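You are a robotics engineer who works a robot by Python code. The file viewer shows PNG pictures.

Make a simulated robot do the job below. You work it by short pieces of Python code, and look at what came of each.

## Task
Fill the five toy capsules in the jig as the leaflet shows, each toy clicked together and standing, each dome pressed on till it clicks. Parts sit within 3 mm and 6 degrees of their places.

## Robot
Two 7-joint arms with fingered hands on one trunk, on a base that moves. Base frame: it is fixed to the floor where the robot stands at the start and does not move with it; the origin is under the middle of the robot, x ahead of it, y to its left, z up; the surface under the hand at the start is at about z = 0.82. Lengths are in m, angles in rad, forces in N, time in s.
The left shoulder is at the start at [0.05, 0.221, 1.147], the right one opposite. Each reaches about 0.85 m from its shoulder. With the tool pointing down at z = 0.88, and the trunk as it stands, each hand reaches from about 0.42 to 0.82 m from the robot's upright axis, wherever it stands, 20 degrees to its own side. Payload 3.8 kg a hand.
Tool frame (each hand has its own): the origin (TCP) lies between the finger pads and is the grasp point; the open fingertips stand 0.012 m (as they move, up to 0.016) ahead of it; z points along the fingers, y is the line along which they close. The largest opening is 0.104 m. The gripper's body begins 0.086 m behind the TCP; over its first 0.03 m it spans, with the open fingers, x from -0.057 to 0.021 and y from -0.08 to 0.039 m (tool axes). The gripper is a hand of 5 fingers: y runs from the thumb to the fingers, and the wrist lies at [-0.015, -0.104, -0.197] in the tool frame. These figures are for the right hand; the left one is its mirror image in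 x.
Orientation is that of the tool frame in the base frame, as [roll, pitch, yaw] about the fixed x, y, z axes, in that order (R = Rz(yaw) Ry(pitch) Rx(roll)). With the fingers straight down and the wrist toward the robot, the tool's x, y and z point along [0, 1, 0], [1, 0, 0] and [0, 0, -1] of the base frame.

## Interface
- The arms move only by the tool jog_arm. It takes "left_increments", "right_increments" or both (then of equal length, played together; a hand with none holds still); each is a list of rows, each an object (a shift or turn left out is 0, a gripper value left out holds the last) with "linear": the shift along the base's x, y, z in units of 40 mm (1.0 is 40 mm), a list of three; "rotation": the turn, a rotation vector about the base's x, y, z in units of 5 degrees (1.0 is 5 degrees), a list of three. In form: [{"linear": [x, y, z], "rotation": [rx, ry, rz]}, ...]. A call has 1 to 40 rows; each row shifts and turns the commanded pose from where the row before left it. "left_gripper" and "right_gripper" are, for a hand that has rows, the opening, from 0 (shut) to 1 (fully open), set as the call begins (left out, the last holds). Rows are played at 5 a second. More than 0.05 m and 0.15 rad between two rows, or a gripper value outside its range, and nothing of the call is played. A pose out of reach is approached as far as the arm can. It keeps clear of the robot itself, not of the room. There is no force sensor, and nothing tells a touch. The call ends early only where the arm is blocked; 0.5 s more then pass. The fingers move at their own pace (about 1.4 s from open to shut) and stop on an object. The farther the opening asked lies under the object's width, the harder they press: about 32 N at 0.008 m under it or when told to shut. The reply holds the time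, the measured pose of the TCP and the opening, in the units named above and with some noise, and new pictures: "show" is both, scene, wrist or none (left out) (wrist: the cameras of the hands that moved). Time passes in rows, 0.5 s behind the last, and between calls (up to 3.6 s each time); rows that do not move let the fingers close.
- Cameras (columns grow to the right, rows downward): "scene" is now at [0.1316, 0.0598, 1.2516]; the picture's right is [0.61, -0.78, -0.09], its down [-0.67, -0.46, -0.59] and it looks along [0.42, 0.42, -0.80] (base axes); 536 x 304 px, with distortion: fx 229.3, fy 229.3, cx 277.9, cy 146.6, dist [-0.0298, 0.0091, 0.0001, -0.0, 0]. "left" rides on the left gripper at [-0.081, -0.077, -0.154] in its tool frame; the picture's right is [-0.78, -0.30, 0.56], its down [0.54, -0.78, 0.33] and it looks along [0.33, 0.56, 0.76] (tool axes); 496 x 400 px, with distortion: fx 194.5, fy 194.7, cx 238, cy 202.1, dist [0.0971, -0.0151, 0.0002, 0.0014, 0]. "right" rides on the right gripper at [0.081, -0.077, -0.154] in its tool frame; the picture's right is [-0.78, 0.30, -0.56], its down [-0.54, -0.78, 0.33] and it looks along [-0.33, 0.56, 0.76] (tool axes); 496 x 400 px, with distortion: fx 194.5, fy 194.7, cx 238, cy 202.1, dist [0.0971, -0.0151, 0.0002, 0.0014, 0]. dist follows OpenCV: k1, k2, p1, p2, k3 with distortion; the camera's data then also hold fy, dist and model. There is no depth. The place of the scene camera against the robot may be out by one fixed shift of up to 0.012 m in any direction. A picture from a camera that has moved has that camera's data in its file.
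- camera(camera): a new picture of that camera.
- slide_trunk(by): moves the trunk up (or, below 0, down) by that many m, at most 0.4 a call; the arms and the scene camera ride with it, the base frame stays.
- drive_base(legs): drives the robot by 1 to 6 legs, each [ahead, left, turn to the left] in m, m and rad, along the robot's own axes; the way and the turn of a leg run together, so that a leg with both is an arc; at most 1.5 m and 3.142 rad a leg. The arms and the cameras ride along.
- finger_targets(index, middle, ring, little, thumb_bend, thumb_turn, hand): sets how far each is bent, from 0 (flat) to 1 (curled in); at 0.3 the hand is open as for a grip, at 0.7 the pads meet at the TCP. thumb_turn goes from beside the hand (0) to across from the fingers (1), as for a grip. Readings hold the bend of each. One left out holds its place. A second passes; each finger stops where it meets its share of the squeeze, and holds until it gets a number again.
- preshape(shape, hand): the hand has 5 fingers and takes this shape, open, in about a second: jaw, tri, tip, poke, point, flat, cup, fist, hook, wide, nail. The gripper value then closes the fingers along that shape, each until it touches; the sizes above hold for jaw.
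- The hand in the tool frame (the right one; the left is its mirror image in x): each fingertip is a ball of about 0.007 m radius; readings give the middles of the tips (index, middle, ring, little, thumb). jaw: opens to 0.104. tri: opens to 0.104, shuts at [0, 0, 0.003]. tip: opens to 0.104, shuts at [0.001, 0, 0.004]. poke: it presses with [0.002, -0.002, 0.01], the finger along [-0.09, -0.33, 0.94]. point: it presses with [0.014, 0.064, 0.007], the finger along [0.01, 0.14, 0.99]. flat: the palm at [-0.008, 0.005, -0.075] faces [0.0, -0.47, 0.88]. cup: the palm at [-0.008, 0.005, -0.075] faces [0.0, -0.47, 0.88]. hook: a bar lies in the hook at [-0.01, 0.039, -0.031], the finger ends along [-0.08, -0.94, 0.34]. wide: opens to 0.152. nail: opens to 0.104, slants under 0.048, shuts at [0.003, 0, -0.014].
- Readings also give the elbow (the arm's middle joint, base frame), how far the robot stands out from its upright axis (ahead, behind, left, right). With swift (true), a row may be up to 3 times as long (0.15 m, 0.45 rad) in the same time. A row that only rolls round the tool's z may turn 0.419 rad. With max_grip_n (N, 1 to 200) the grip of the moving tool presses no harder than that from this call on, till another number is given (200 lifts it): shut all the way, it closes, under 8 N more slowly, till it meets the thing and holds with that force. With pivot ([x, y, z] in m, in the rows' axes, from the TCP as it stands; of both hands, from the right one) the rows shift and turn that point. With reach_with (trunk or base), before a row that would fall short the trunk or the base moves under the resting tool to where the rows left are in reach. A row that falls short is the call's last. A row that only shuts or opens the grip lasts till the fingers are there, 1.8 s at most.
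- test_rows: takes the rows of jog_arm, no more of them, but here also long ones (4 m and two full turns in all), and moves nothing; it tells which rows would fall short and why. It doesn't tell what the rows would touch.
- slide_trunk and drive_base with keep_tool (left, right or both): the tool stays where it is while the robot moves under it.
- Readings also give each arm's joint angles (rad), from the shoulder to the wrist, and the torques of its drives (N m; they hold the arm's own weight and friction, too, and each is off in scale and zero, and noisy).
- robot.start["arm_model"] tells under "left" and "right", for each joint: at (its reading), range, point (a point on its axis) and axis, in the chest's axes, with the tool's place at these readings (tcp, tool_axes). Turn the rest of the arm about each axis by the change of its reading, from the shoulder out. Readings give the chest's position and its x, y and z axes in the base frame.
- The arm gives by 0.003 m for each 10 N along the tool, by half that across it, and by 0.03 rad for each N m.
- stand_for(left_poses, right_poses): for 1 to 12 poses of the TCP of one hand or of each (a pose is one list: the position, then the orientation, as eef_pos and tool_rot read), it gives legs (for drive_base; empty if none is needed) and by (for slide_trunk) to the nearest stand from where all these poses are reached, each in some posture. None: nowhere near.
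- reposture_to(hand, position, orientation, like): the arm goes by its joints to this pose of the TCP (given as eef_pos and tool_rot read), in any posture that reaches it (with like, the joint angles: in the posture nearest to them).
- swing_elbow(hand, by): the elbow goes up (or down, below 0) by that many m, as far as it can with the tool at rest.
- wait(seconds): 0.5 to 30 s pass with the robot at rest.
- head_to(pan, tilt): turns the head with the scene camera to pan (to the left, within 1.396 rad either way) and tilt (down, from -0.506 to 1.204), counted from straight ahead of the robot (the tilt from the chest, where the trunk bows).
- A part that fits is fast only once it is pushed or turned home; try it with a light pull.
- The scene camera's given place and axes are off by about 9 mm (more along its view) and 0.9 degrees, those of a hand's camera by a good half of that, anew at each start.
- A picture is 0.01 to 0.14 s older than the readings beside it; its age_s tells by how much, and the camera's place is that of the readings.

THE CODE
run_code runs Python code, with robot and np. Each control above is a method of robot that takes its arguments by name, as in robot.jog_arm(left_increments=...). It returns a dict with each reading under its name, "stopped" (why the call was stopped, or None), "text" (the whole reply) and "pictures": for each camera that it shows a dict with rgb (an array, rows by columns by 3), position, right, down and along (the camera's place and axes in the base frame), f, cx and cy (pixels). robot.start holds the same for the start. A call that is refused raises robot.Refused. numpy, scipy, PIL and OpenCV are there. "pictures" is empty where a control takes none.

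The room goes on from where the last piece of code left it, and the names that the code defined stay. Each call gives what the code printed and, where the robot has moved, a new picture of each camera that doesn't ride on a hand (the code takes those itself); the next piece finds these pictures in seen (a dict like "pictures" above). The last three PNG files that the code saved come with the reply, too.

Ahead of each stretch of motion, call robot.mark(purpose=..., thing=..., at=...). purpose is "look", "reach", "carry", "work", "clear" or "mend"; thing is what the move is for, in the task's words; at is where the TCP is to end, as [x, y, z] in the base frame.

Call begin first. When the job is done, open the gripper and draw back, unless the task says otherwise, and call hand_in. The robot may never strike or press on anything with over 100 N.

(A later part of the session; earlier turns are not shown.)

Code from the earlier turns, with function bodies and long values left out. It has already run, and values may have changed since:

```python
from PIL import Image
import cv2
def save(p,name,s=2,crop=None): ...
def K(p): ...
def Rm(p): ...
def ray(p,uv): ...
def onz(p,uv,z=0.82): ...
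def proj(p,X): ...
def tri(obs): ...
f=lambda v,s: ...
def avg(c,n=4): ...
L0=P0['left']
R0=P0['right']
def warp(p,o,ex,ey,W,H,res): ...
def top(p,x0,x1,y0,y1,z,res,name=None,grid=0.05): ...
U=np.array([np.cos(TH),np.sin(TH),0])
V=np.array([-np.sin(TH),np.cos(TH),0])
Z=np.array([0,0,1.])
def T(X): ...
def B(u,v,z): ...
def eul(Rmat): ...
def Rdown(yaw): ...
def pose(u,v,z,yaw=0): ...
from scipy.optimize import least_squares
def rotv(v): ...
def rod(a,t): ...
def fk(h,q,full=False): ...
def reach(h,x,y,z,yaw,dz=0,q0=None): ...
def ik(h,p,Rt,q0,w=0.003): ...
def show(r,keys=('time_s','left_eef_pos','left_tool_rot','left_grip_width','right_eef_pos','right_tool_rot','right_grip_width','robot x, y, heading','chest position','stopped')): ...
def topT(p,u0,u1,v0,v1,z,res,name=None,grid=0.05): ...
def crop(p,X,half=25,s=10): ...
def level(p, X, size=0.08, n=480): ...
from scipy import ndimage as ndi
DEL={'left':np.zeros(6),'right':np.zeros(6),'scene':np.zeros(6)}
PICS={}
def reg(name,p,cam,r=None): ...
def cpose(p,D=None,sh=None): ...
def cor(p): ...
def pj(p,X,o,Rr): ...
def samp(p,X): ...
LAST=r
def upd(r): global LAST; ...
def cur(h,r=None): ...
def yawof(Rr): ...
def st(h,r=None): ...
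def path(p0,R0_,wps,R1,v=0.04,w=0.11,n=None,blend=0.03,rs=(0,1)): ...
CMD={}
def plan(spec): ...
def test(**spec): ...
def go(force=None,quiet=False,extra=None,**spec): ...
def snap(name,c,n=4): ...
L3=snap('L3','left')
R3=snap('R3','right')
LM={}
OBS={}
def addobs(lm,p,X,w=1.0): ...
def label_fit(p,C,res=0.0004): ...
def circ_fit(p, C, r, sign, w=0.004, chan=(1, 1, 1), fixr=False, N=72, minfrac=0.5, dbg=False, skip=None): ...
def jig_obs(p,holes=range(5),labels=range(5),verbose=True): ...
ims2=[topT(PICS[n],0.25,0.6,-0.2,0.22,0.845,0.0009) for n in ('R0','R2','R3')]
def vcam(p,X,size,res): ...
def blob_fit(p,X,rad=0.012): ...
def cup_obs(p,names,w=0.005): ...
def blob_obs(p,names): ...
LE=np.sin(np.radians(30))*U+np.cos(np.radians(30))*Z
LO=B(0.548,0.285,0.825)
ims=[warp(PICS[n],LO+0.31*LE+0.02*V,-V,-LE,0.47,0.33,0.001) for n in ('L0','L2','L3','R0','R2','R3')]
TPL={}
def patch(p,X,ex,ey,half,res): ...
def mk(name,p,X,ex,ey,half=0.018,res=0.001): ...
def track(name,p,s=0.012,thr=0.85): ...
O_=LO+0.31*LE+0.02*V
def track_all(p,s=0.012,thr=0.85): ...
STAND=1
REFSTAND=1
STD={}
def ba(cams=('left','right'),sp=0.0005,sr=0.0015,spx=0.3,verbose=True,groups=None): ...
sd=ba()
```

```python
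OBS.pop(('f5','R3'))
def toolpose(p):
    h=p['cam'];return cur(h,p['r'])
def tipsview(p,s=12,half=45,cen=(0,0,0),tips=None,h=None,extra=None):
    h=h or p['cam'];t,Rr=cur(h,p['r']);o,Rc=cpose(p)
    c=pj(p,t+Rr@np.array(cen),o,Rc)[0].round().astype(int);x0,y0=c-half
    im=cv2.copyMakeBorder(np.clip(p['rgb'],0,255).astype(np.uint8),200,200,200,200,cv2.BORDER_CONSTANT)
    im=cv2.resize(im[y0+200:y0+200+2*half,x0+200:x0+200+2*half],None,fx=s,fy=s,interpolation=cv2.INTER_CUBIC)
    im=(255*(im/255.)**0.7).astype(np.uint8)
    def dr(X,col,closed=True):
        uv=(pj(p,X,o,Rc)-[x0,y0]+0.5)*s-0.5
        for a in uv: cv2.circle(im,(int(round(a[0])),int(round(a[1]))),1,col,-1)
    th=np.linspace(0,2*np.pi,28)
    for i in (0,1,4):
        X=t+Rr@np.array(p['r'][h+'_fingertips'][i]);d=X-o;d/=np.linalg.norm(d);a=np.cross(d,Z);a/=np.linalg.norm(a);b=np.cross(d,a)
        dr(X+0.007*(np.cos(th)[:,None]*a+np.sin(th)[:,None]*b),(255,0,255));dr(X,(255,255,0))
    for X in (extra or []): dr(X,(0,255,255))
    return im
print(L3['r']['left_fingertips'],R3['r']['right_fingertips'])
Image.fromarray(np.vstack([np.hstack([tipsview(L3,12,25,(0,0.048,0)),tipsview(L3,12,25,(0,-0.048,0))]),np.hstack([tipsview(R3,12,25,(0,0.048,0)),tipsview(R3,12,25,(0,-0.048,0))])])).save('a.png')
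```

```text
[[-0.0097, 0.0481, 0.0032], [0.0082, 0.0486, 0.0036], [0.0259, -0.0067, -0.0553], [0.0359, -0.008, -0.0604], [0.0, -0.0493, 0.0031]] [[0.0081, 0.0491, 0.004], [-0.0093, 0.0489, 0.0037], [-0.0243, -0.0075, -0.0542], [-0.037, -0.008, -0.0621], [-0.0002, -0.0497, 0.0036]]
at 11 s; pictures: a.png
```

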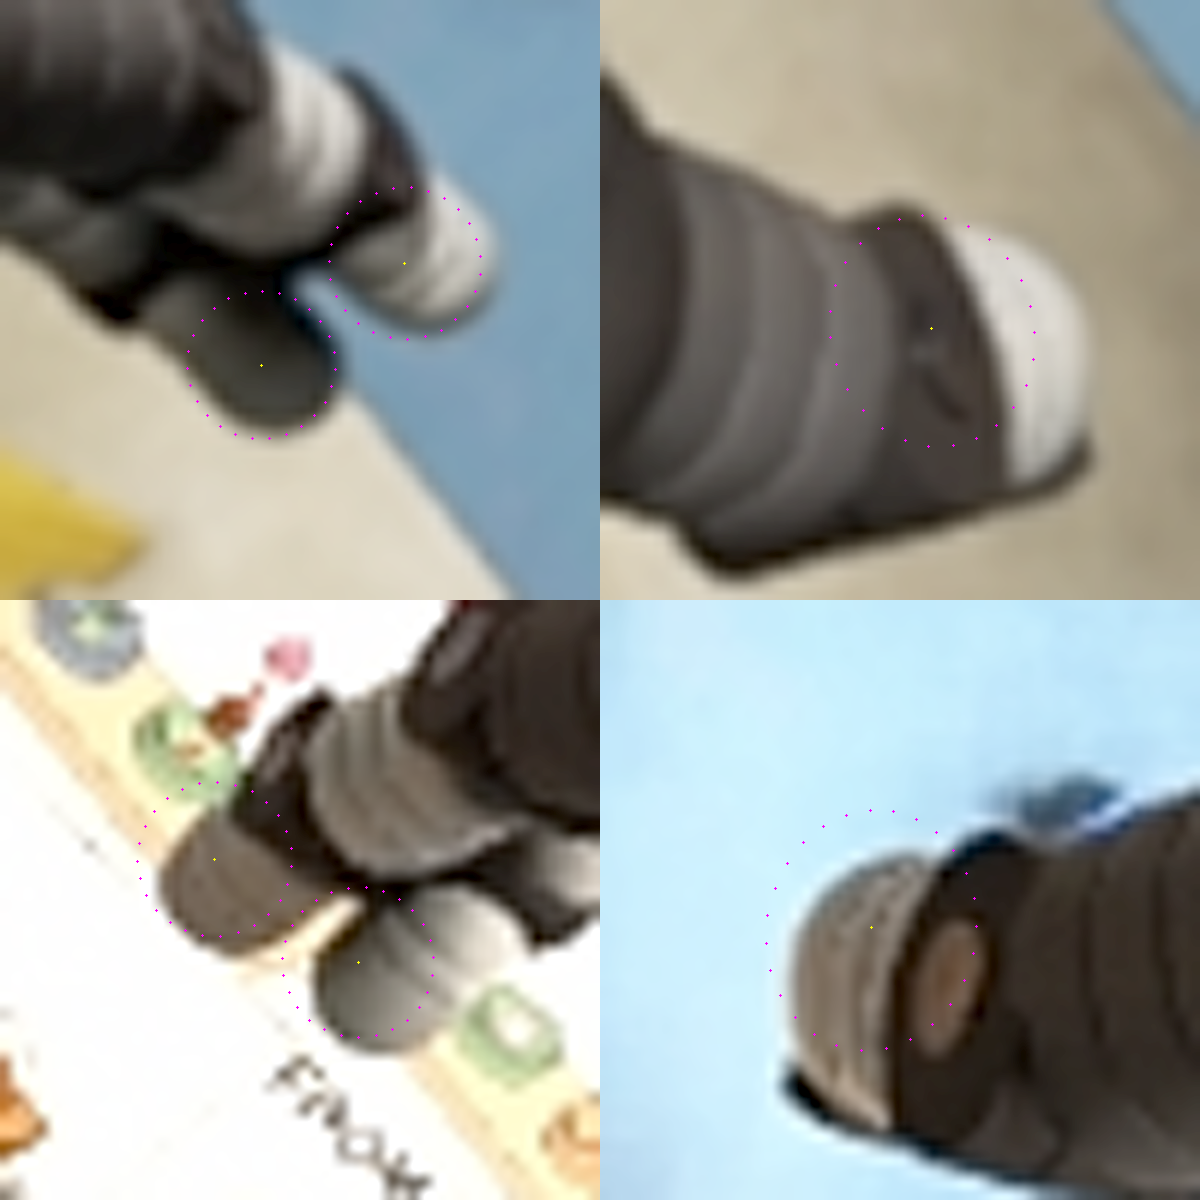

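```python
TIPOBS=[]
def addtip(p,i,d,s):
    h=p['cam'];t,Rr=cur(h,p['r']);X=t+Rr@np.array(p['r'][h+'_fingertips'][i]);TIPOBS.append((p['name'],X,pj(p,X,*cpose(p))[0]+np.array(d),s))
addtip(L3,0,(1.75,-0.4),0.8);addtip(L3,1,(1.1,-0.1),0.8);addtip(L3,4,(3.0,-0.3),1.5)
addtip(R3,0,(1.2,2.2),0.8);addtip(R3,1,(1.9,1.9),0.8);addtip(R3,4,(3.4,2.2),1.5)
def ba(cams=('left','right'),sp=0.0004,sr=0.001,spx=0.2,verbose=True,groups=None,only=None):
    keys=[k for k in OBS if PICS[k[1]]['cam'] in cams and k[0] in LM]
    from collections import Counter
    cnt=Counter(k[0] for k in keys);keys=[k for k in keys if cnt[k[0]]>=2]
    lms=sorted({k[0] for k in keys});pics=sorted({k[1] for k in keys});stands=sorted({PICS[n]['stand'] for n in pics}-{REFSTAND})
    ix={};n=0
    for c in cams: ix['c',c]=slice(n,n+6);n+=6
    for s in stands: ix['s',s]=slice(n,n+6);n+=6
    for q in pics: ix['p',q]=slice(n,n+6);n+=6
    for l in lms: ix['l',l]=slice(n,n+3);n+=3
    x0=np.zeros(n)
    for c in cams: x0[ix['c',c]]=DEL[c]
    for l in lms: x0[ix['l',l]]=LM[l]
    by={q:[k[0] for k in keys if k[1]==q] for q in pics};ob={q:np.array([OBS[l,q][0] for l in by[q]]) for q in pics};wt={q:np.array([OBS[l,q][1] for l in by[q]]) for q in pics}
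    li={q:np.array([ix['l',l].start for l in by[q]])[:,None]+np.arange(3) for q in pics}
    c0=B(0.5,0.25,0.84)
    groups=groups or [[l for l in lms if l[0] in 'hl' and l[1:].isdigit()],[l for l in lms if l in('cg','cb','cr','cy','co')],[l for l in lms if l[0]=='j' and l[1:].isdigit()]]
    def res_p(x,q):
        p=PICS[q];d=x[ix['c',p['cam']]];e=x[ix['p',q]]
        Rr=rotv(e[3:])@p['R0']@rotv(d[3:]);o=p['p0']+p['R0']@d[:3]+e[:3]
        if p['stand']!=REFSTAND:
            s=x[ix['s',p['stand']]];Rs=rotv(s[3:]);Rr=Rs@Rr;o=c0+Rs@(o-c0)+s[:3]
        return (pj(p,x[li[q]],o,Rr)-ob[q])
    pw=np.zeros(n)
    for c in cams: pw[ix['c',c]]=1/np.r_[[0.003]*3,[0.006]*3] if c!='scene' else 1/np.r_[[0.012]*3,[0.012]*3]
    for s in stands: pw[ix['s',s]]=1/np.array([0.003,0.003,0.0007,0.001,0.001,0.003])
    for q in pics: pw[ix['p',q]]=1/np.r_[[sp]*3,[sr]*3]
    G=[(ix['l',g[0]].start+2,ix['l',l].start+2) for g in groups if g for l in g[1:]]
    x=x0.copy()
    for it in range(8):
        H=np.diag(pw**2+1e-2);g=pw**2*x
        for a,b in G:
            w2=1/0.0002**2;H[a,a]+=w2;H[b,b]+=w2;H[a,b]-=w2;H[b,a]-=w2;g[a]+=w2*(x[a]-x[b]);g[b]-=w2*(x[a]-x[b])
        tr=[]
        for nm,X,uv,s in TIPOBS:
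            p=PICS[nm]
            if p['cam'] not in cams: continue
            sl=ix['c',p['cam']];fn=lambda d:(pj(p,X,p['p0']+p['R0']@d[:3],p['R0']@rotv(d[3:]))[0]-uv)/s
            r0=fn(x[sl]);J=np.array([(fn(x[sl]+1e-6*e)-r0)/1e-6 for e in np.eye(6)]).T;H[sl,sl]+=J.T@J;g[sl]+=J.T@r0;tr.append((r0*s).round(1).tolist())
        for q in pics:
            p=PICS[q];cols=list(range(n)[ix['c',p['cam']]])+list(range(n)[ix['p',q]])+(list(range(n)[ix['s',p['stand']]]) if p['stand']!=REFSTAND else [])
            r0=res_p(x,q).ravel();J=np.zeros((len(r0),n))
            for j in cols:
                y=x.copy();y[j]+=1e-6;J[:,j]=(res_p(y,q).ravel()-r0)/1e-6
            for a in range(3):
                y=x.copy();y[li[q][:,a]]+=1e-6;J[np.arange(len(r0)),np.repeat(li[q][:,a],2)]=(res_p(y,q).ravel()-r0)/1e-6
            w_=np.repeat(wt[q],2)/spx
            if it>1: w_=w_/np.sqrt(1+(r0*w_/2)**2)
            Jw=J*w_[:,None];H+=Jw.T@Jw;g+=Jw.T@(r0*w_)
        x-=np.linalg.solve(H,g)
    sd=np.sqrt(np.diag(np.linalg.inv(H)))
    for c in cams:
        DEL[c]=x[ix['c',c]].copy()
        print(c,'mount mm/mrad',(DEL[c]*1000).round(1),'+-',(sd[ix['c',c]]*1000).round(1))
    if verbose: print('tips',tr)
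    for s in stands: STD[s]=x[ix['s',s]].copy();print('stand',s,(STD[s]*1000).round(1))
    for l in lms: LM[l]=x[ix['l',l]].copy()
    for q in PICS: cor(PICS[q])
    for q in pics:
        r_=res_p(x,q);PICS[q]['e']=x[ix['p',q]].copy()
        if verbose and (only is None or q in only): print(q,len(r_),'rms %.2f'%np.sqrt(np.mean(r_**2)),(x[ix['p',q]]*1000).round(1),[(l,e.round(1).tolist()) for l,e in zip(by[q],r_) if abs(e).max()>0.7])
    return {l:sd[ix['l',l]] for l in lms}
sd=ba()
def lms_(sd,names=None):
    for l in sd:
        if l not in TPL and (names is None or l in names): print(l,T(LM[l]),(sd[l]*1000).round(1))
lms_(sd)
def snap(name,c,n=4):
    p=reg(name,avg(c,n),c,LAST);p['stand']=STAND;return p
for n in ('L3','R3','S3'): PICS[n]['stand']=1
test(right=dict(wps=[(0.448,0.133,0.90)],yaw=10),left=dict(wps=[(0.561,0.484,0.90)],yaw=25))
```

```text
left mount mm/mrad [-3.3 -2.8  0.2 -2.6  3.1 10.7] +- [0.7 0.8 1.2 2.6 2.4 1.8]
right mount mm/mrad [-3.7 -3.8  2.7  0.8 -2.1 -9.5] +- [0.7 0.6 1.2 2.2 2.3 2. ]
tips [[-0.2, -0.1], [0.3, -0.3], [-0.6, 0.5], [0.3, -0.5], [-0.4, -0.2], [-1.5, 0.4]]
stand 0 [-2.1  0.2  0.3 -0.1 -0.2 -0.5]
L0 25 rms 0.06 [-0.1  0.1  0.2 -0.2 -0.2  0. ] []
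L2 20 rms 0.09 [-0.  -0.3 -0.3 -0.1  0.8 -0.1] []
L3 10 rms 0.06 [ 0.1  0.2  0.2  0.5 -0.4 -0. ] []
R0 8 rms 0.02 [ 0.  -0.1 -0.1 -0.1 -0.1 -0. ] []
R2 28 rms 0.06 [-0.1 -0.1  0.3 -0.3  0.4 -0.4] []
R3 21 rms 0.09 [ 0.1  0.1 -0.2  0.2  0.   0.5] []
cap [0.8155 0.3243 0.83  ] [3.2 1.2 3. ]
cb [ 0.4675 -0.028   0.8526] [1.2 1.  1.7]
cg [0.4491 0.1348 0.8526] [1.  0.8 1.7]
co [0.6545 0.3578 0.8526] [1.5 0.9 1.7]
cr [ 0.4969 -0.1279  0.8526] [1.3 1.2 1.7]
cy [0.5614 0.4859 0.8526] [1.3 1.1 1.7]
h0 [0.3476 0.3515 0.8413] [0.9 0.8 1.8]
h1 [0.3486 0.2768 0.8413] [0.9 0.7 1.8]
h2 [0.3494 0.2023 0.8413] [0.9 0.7 1.8]
h3 [0.3502 0.1277 0.8413] [0.9 0.8 1.8]
l3 [0.3118 0.1273 0.8413] [0.9 0.8 1.8]
nose [0.435  0.5011 0.8301] [1.1 1.  2.2]
otop [0.7387 0.5294 0.8282] [2.1 1.8 2.3]
pine [0.5303 0.3122 0.8374] [1.2 0.7 1.9]
stem [0.4295 0.4621 0.8346] [1.1 0.9 2.2]
9 rows: ['every row is in reach']
at 11 s; pictures: scene
```

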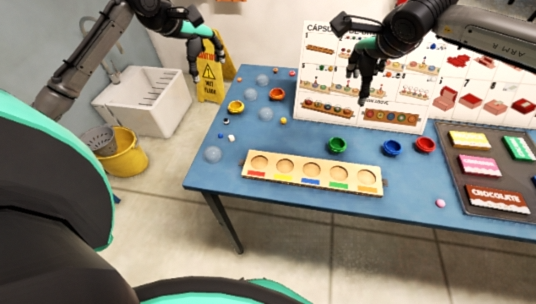

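```python
go(right=dict(wps=[(0.449,0.135,0.895)],yaw=10,grip=0.72),left=dict(wps=[(0.55,0.487,0.97),(0.5614,0.486,0.895)],yaw=25,grip=0.72))
L4=snap('L4','left');R4=snap('R4','right')
save(L4,'a.png',2.5);save(R4,'b.png',2.5)
Image.fromarray(np.vstack([np.hstack([level(L4,LM['cy']-0.01*Z),level(R4,LM['cg']-0.01*Z),level(R3,LM['cy']-0.01*Z)]),np.hstack([level(L4,B(0.495,0.5,0.834),0.04),level(L4,LM['stem'],0.04),level(L4,LM['nose'],0.04)])])).save('c.png')
```

```text
right T [0.4511 0.1364 0.896 ] yaw 9.9 tilt [-0.03  0.34] w 0.0775 q [1.339, 0.133, -1.742, 1.15, -2.21, 0.768, -2.314] t 13.3
   err(mm) [2.1 1.4 1. ]
left T [0.5597 0.4852 0.8953] yaw 25.0 tilt [ 0.08 -0.09] w 0.0758 q [0.44, 0.635, -0.18, 1.384, 0.194, -1.267, 0.833] t 13.3
   err(mm) [-1.7 -0.8  0.3]
at 13 s; pictures: scene, a.png, b.png, c.png
```

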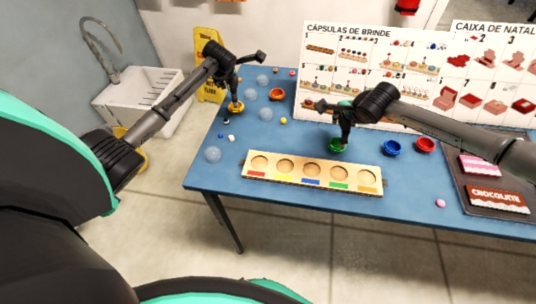

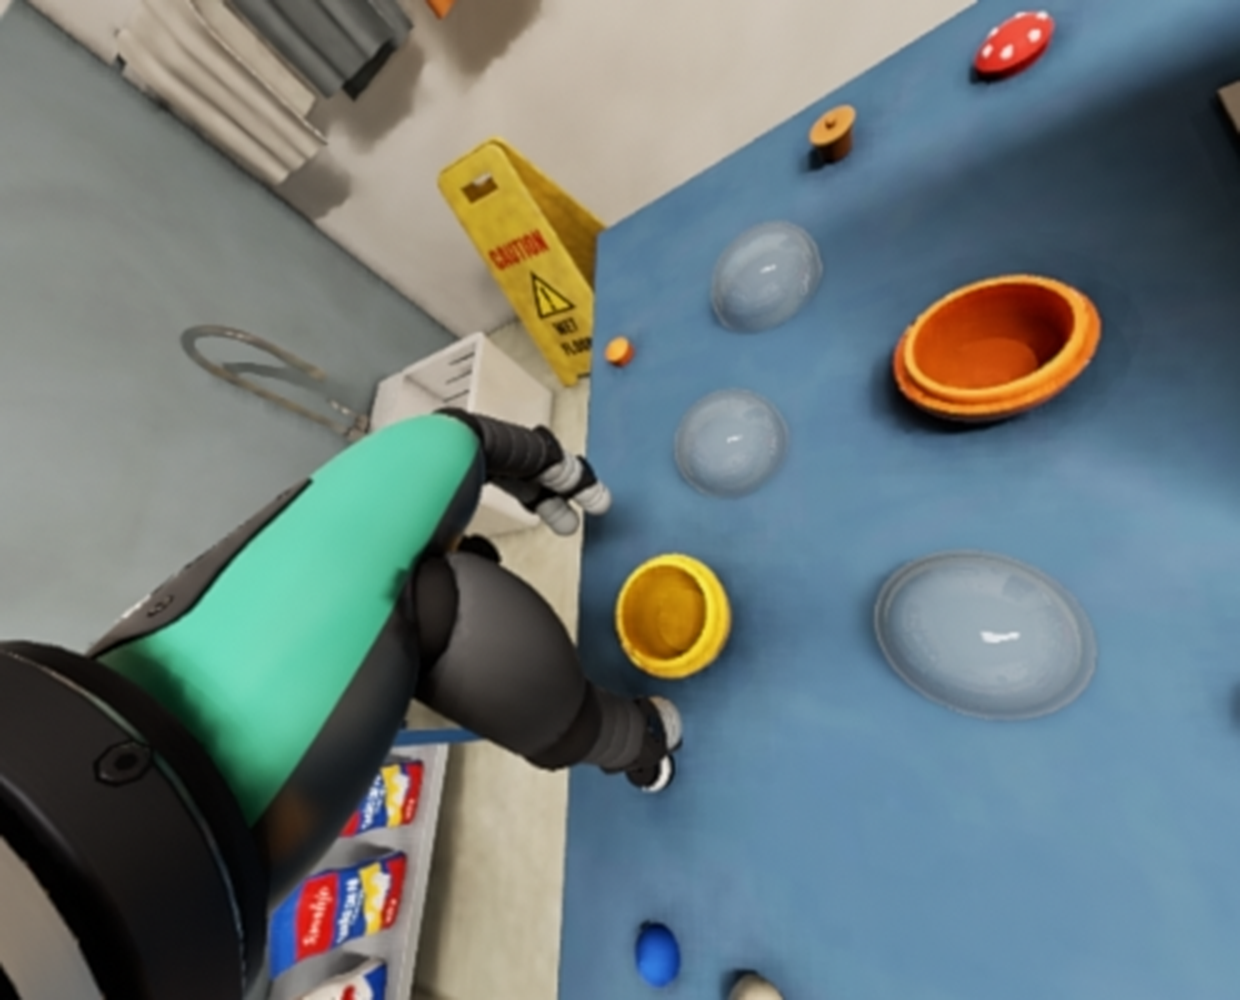

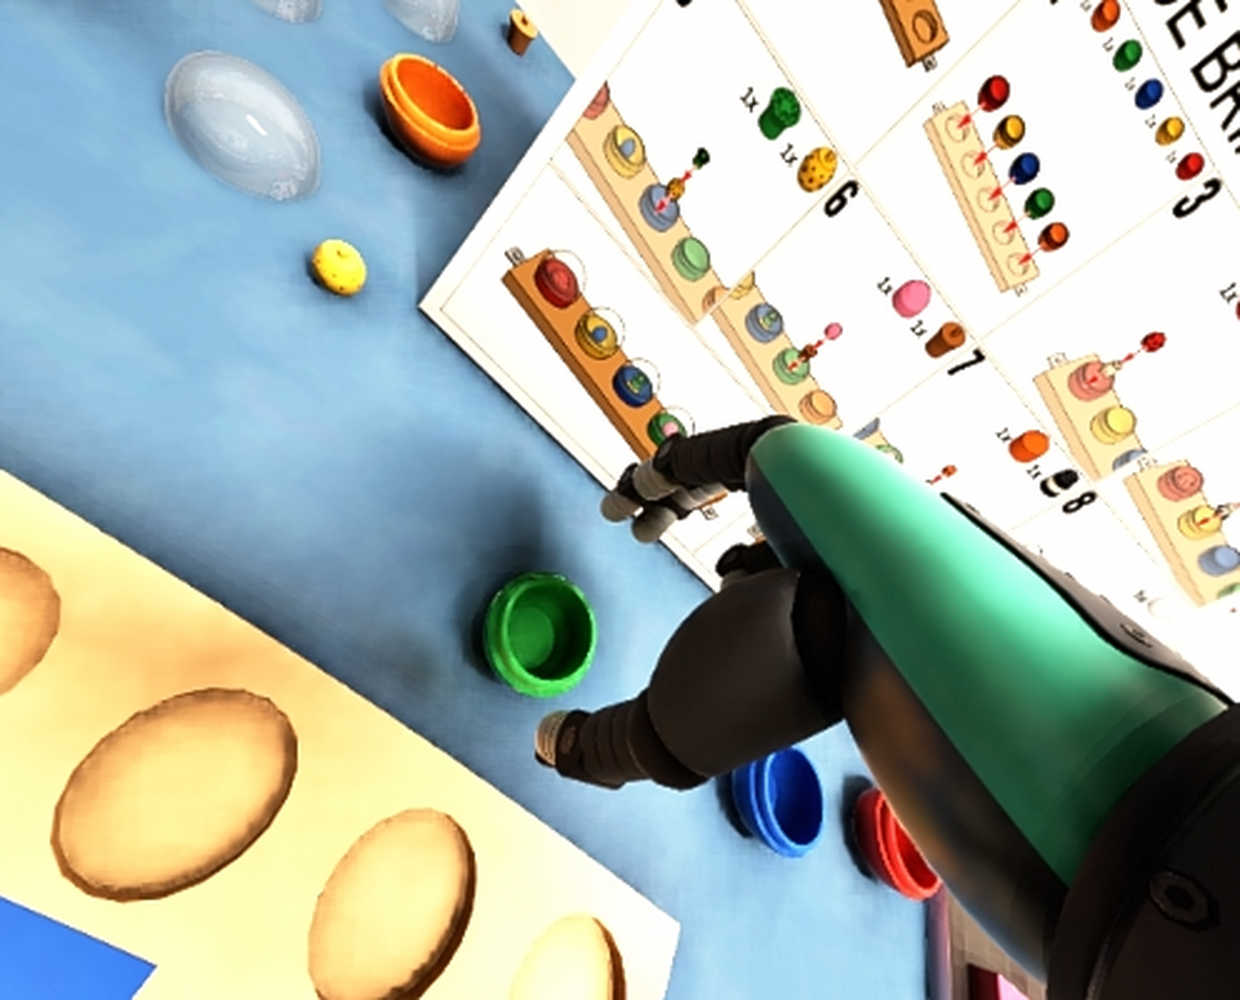

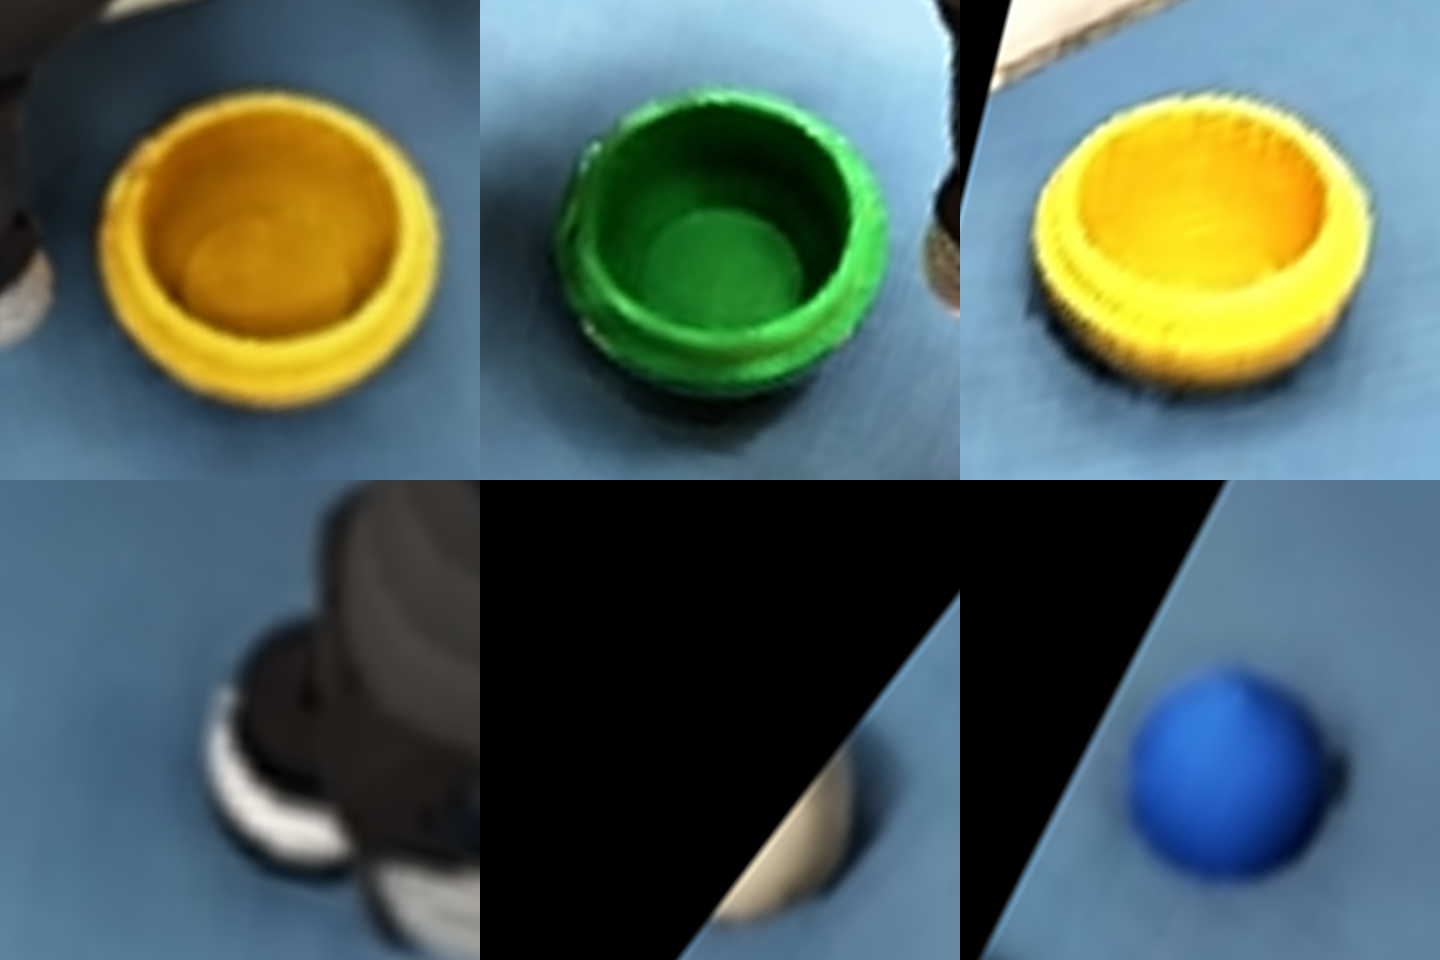

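```python
cup_obs(L4,['cy','co']);blob_obs(L4,['nose','otop','cap']);cup_obs(R4,['cg','cb','co']);blob_obs(R4,['pine']);jig_obs(R4);track_all(R4,0.005)
sd=ba(only=['L4','R4']);lms_(sd)
def level2(p,X,size=0.08,n=480,circles=(),pts_=(),gam=1.0):
    o=cpose(p)[0];X=np.array(X);d=X-o;D=np.linalg.norm(d);d/=D;r_=np.cross(d,Z);r_/=np.linalg.norm(r_);dn=np.cross(d,r_)
    im=level(cor(p),X,size,n).copy()
    if gam!=1: im=(255*(im/255.)**gam).astype(np.uint8)
    def uv(Q):
        Q=np.array(Q).reshape(-1,3)-o;s=D/(Q@d);return np.c_[(Q@r_)*s,(Q@dn)*s]/size*n+n/2
    th=np.linspace(0,2*np.pi,49)
    for C,rad,*col in circles:
        for a in uv(np.array(C)+rad*np.c_[np.cos(th),np.sin(th),0*th]): cv2.circle(im,(int(round(a[0])),int(round(a[1]))),1,col[0] if col else (255,0,255),-1)
    for Q in pts_:
        a=uv(Q)[0];cv2.drawMarker(im,(int(round(a[0])),int(round(a[1]))),(0,255,255),0,9,1)
    cv2.putText(im,'%s el%.0f'%(p['name'],np.degrees(np.arcsin(-d[2]))),(4,14),0,0.5,(255,255,255),1)
    return im
def cupc(k): C=LM[k];return [(C,0.021),(C,0.0237),(C-0.0075*Z,0.0278,(0,255,255)),(C-0.026*Z,0.014,(255,255,255))]
Image.fromarray(np.vstack([np.hstack([level2(p,LM[k]-0.01*Z,circles=cupc(k)) for p,k in row]) for row in ([(R4,'co'),(R4,'cb'),(L4,'co')],[(R4,'cg'),(L4,'cy'),(R0,'cr')])])).save('a.png')
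```

```text
L4 cy [ 3.9 -3. ] r21.1 | co [ 4.2 -3. ] r21.1
L4 otop [ 3.1 -3.   1. ] r8.3
R4 cg [-0.2  0.2] r21.1 | cb [0.3 0.9] r21.0 | co [-3.9 -1.1] r20.7
R4 pine [-1.9 -0.4 -1.7] r10.5
R4 h2 [ 0.1 -0.6] r25.2 | h3 [ 0.3 -0.3] r25.2
R4 9 marks
left mount mm/mrad [-3.3 -1.4  3.   2.6  1.6 12.8] +- [0.6 0.6 0.8 1.8 1.7 1.4]
right mount mm/mrad [-3.8 -3.7  4.8  0.3  0.4 -3.9] +- [0.6 0.5 0.9 1.5 1.6 1.4]
tips [[0.1, -0.4], [0.5, -0.5], [0.5, 1.6], [0.0, -0.8], [-0.5, -0.5], [-1.6, 1.5]]
stand 0 [-1.9 -1.2  0.4  0.1  0.1 -0.7]
L4 3 rms 0.12 [-0.5  0.2 -0.3  0.1  0.8  0.1] []
R4 15 rms 0.12 [ 0.3 -0.   0.1  1.2 -0.5 -2.1] []
cap [0.8201 0.3226 0.8279] [2.9 0.9 2.7]
cb [ 0.469  -0.0299  0.8491] [0.9 0.7 1. ]
cg [0.4512 0.1336 0.8491] [0.7 0.5 1.1]
co [0.659  0.3568 0.8491] [0.8 0.6 1. ]
cr [ 0.4981 -0.1303  0.8491] [1.1 0.9 1.1]
cy [0.5656 0.486  0.8491] [0.7 0.7 1.1]
h0 [0.3503 0.3518 0.8377] [0.6 0.6 1.2]
h1 [0.3509 0.2768 0.8377] [0.6 0.6 1.2]
h2 [0.3514 0.2018 0.8377] [0.6 0.6 1.3]
h3 [0.3519 0.1269 0.8377] [0.7 0.6 1.2]
l3 [0.3134 0.1268 0.8377] [0.7 0.6 1.3]
nose [0.4386 0.5018 0.826 ] [0.6 0.8 1.8]
otop [0.7441 0.5292 0.8253] [1.4 1.6 1.8]
pine [0.5337 0.3116 0.8326] [0.7 0.5 1.2]
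stem [0.4329 0.4627 0.8305] [0.6 0.7 1.8]
at 13 s; pictures: a.png
```

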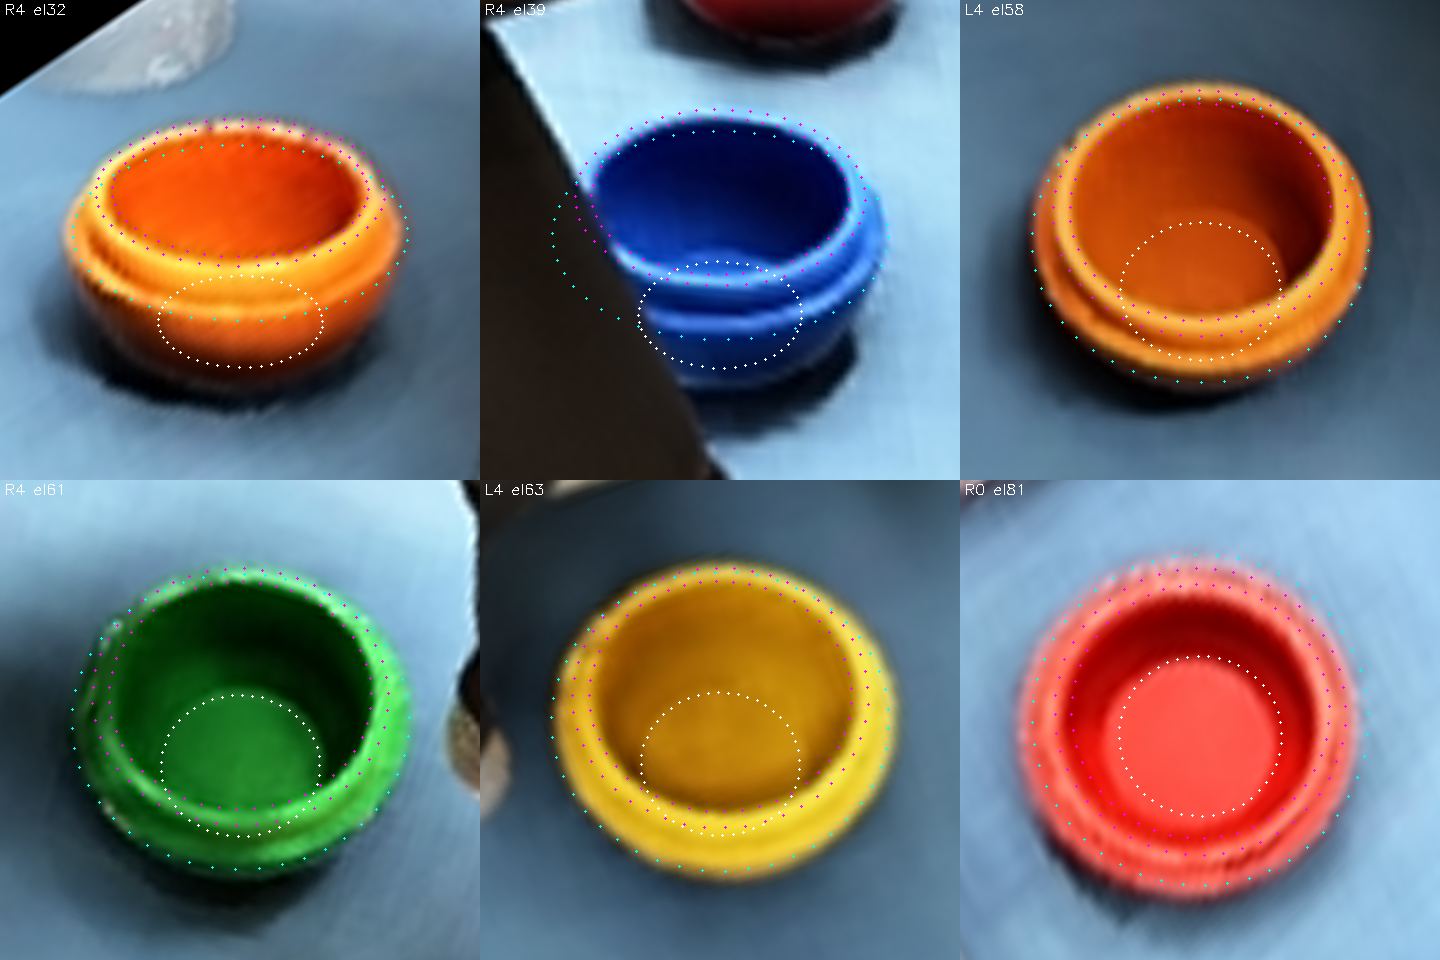

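```python
def err(h): return T(cur(h)[0]-CMD[h][0])
cg=T(circ_fit(R4,LM['cg'],0.021,1)[0]);cy=T(circ_fit(L4,LM['cy'],0.021,1)[0]);print(cg,cy,err('right'),err('left'))
tg=np.r_[cg[:2],0.8445]-err('right');ty=np.r_[cy[:2],0.8445]-err('left')
robot.mark(purpose='reach',thing='green cup and yellow cup',at=list(B(*tg)))
go(right=dict(wps=[tg+[0,0,0.025],tg],v=0.025),left=dict(wps=[ty+[0,0,0.025],ty],v=0.025))
L5=snap('L5','left');R5=snap('R5','right')
def tcirc(C,r_):
    th=np.linspace(0,2*np.pi,49);return np.array(C)+r_*np.c_[np.cos(th),np.sin(th),0*th]
for p,k in ((L5,'cy'),(R5,'cg')):
    x=circ_fit(p,LM[k],0.021,1);t,Rr=toolpose(p);print(k,T(x[0]),x[1:],'in tool',Rr.T@(x[0]-t))
Image.fromarray(np.hstack([tipsview(L5,6,60),tipsview(R5,6,60)])).save('a.png')
```

```text
[0.451  0.1336 0.8491] [0.5664 0.4856 0.8491] [0.0021 0.0014 0.001 ] [-0.0017 -0.0008  0.0003]
right T [0.45   0.1333 0.8436] yaw 9.9 tilt [-0.03  0.34] w 0.0775 q [1.253, 0.075, -1.778, 1.011, -2.244, 0.668, -2.328] t 14.6
   err(mm) [1.1 1.1 0.1]
left T [0.5681 0.4843 0.8431] yaw 25.0 tilt [-0.11  0.01] w 0.0758 q [0.457, 0.579, -0.215, 1.22, 0.145, -1.124, 0.845] t 14.6
   err(mm) [ 0.  -2.2 -1.1]
cy [0.5652 0.4853 0.8491] (np.float64(0.02127363152744651), np.float64(0.00011641501331668215), np.float64(0.6944444444444444)) in tool [ 0.0022 -0.0022 -0.006 ]
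cg [0.4527 0.1331 0.8491] (np.float64(0.022237731672710988), np.float64(0.0003150454701152683), np.float64(0.736111111111111)) in tool [-0.0006  0.0027 -0.0055]
at 15 s; pictures: scene, a.png
```

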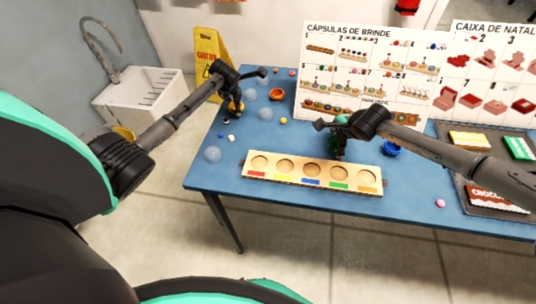

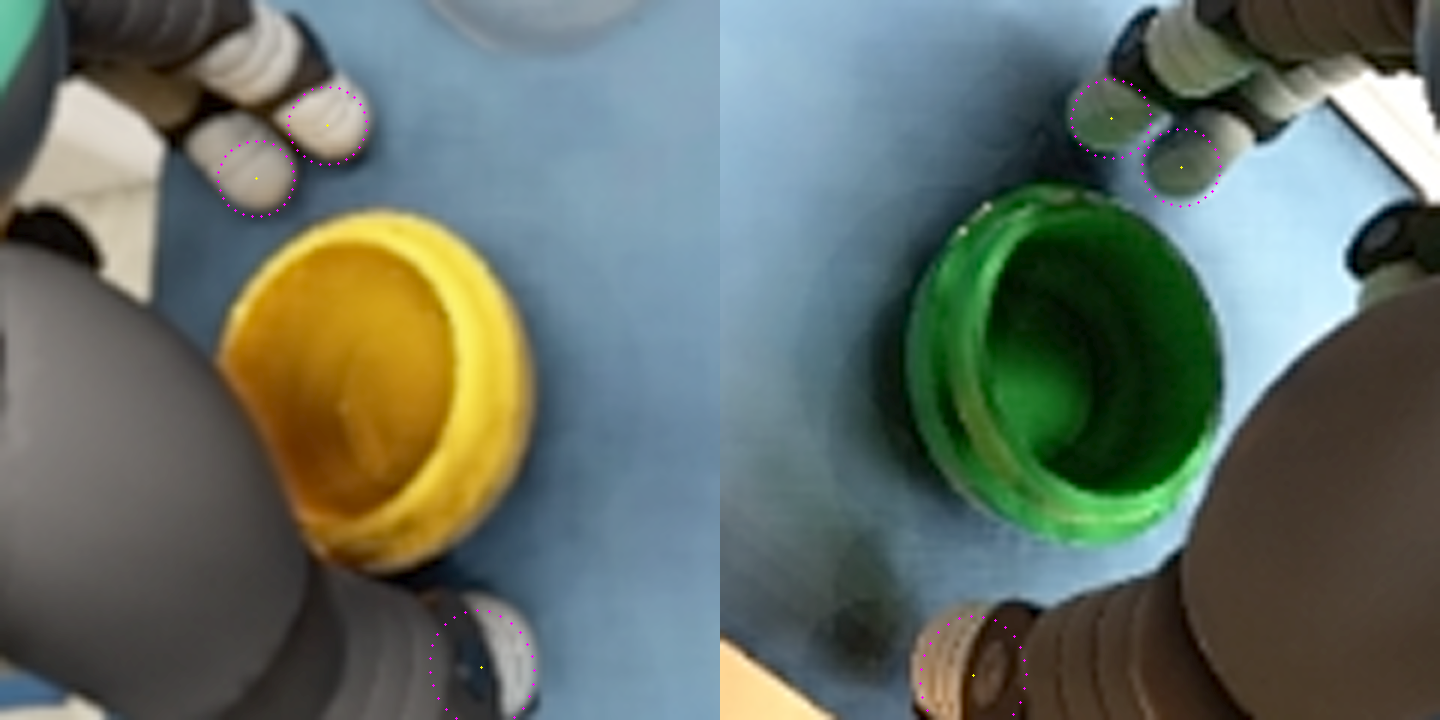

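```python
def grip(force=None,**g):
    kw={}
    for h,v in g.items(): kw[h+'_increments']=[{'linear':[0,0,0]}];kw[h+'_gripper']=float(v)
    if force: kw['max_grip_n']=force
    r=upd(robot.jog_arm(**kw))
    for h in g: st(h);print('   tips',[r[h+'_fingertips'][i] for i in (0,1,4)])
    return r
grip(10,left=0,right=0)
L6=snap('L6','left');R6=snap('R6','right')
Image.fromarray(np.hstack([tipsview(L6,6,60),tipsview(R6,6,60)])).save('a.png')
for p,k in ((L6,'cy'),(R6,'cg')):
    x=circ_fit(p,LM[k],0.021,1);t,Rr=toolpose(p);print(k,T(x[0]),x[1:],'in tool',Rr.T@(x[0]-t))
```

```text
left T [0.5681 0.4845 0.8431] yaw 25.0 tilt [-0.11  0.01] w 0.0484 q [0.457, 0.579, -0.215, 1.222, 0.145, -1.126, 0.845] t 16.4
   tips [[-0.009, 0.0279, 0.0039], [0.009, 0.0303, 0.0039], [0.0003, -0.0348, 0.0036]]
right T [0.4501 0.1333 0.8432] yaw 9.9 tilt [-0.03  0.34] w 0.0472 q [1.253, 0.075, -1.778, 1.009, -2.244, 0.667, -2.327] t 16.4
   tips [[0.0077, 0.0274, 0.004], [-0.0087, 0.0273, 0.0036], [-0.0002, -0.037, 0.0033]]
cy [0.5647 0.4855 0.8491] (np.float64(0.02123951207379246), np.float64(0.00013011700198282578), np.float64(0.6666666666666667)) in tool [ 0.0024 -0.0027 -0.006 ]
cg [0.4471 0.1336 0.8491] (np.float64(0.022259396209941003), np.float64(0.00031948033647386605), np.float64(0.5833333333333334)) in tool [ 0.0008 -0.0029 -0.0059]
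at 16 s; pictures: scene, a.png
```

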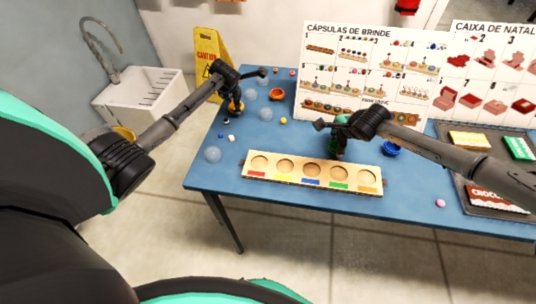

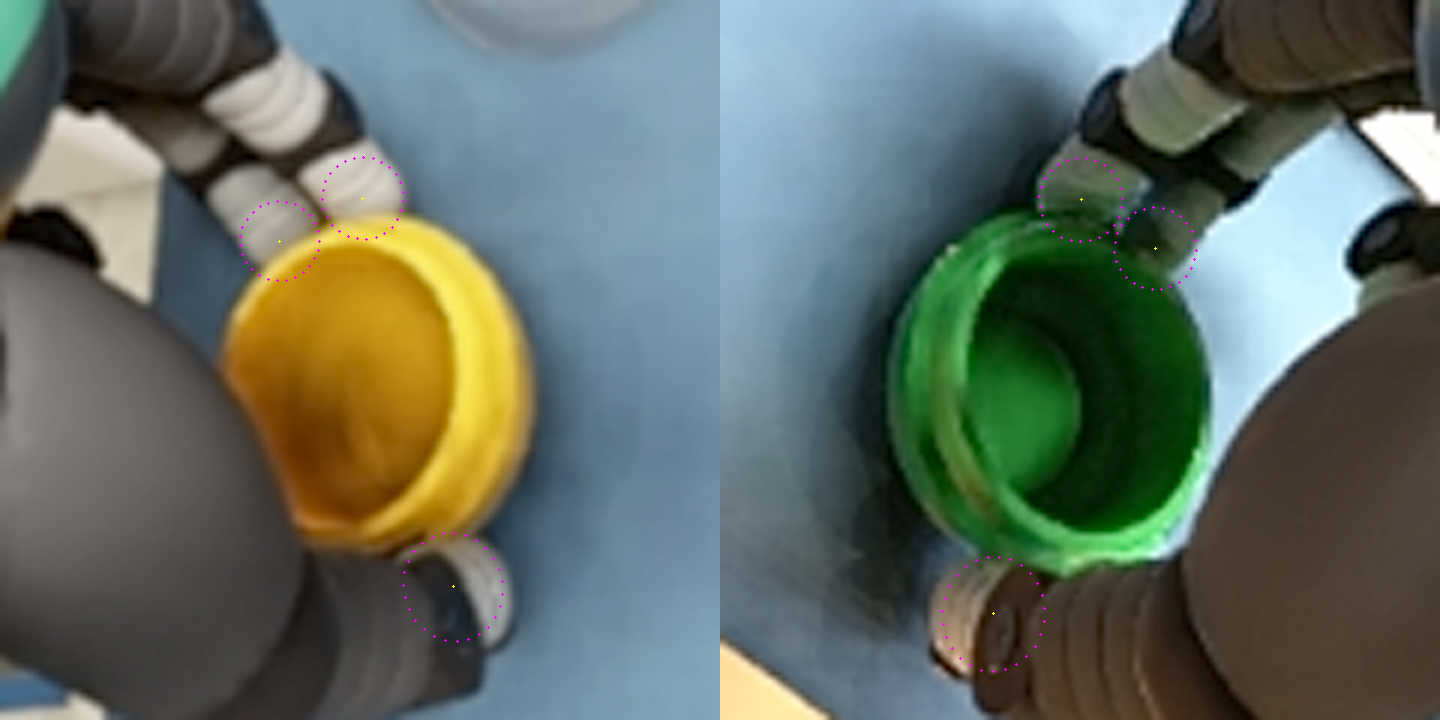

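```python
def over(h,target,off,yaw):
    # TCP (table frame, u v) that puts the tool-frame point off over target
    return T(target)[:2]-T(Rdown(np.radians(yaw))@np.array([off[0],off[1],0]))[:2]
offR=np.array([0.0005,-0.0033]);offL=np.array([0.003,-0.0025])
a=over('right',LM['h3'],offR,20)
robot.mark(purpose='carry',thing='green cup to the jig',at=list(B(*a,0.852)))
c=T(cur('right')[0]);d=T(cur('left')[0])
go(right=dict(wps=[(c[0],c[1],0.89),(a[0],a[1],0.89),(a[0],a[1],0.878)],yaw=20,v=0.03,rs=(0.2,0.9)),left=dict(wps=[(d[0],d[1],0.90),(0.43,0.43,0.91)],yaw=-10,v=0.04,rs=(0.2,1)))
L7=snap('L7','left');R7=snap('R7','right')
save(L7,'a.png',2.5);save(R7,'b.png',2.5)
```

```text
right T [0.3571 0.1301 0.8784] yaw 19.8 tilt [-0.02  0.48] w 0.0441 q [1.328, 0.398, -1.812, 1.595, -2.372, 0.747, -2.238] t 18.7
   err(mm) [1.9 2.5 0.4]
left T [0.429  0.4283 0.909 ] yaw -10.1 tilt [0.27 0.36] w 0.0458 q [-0.093, 0.869, -0.014, 1.983, 0.553, -1.131, 0.522] t 18.7
   err(mm) [-1.  -1.7 -1. ]
at 19 s; pictures: scene, a.png, b.png
```

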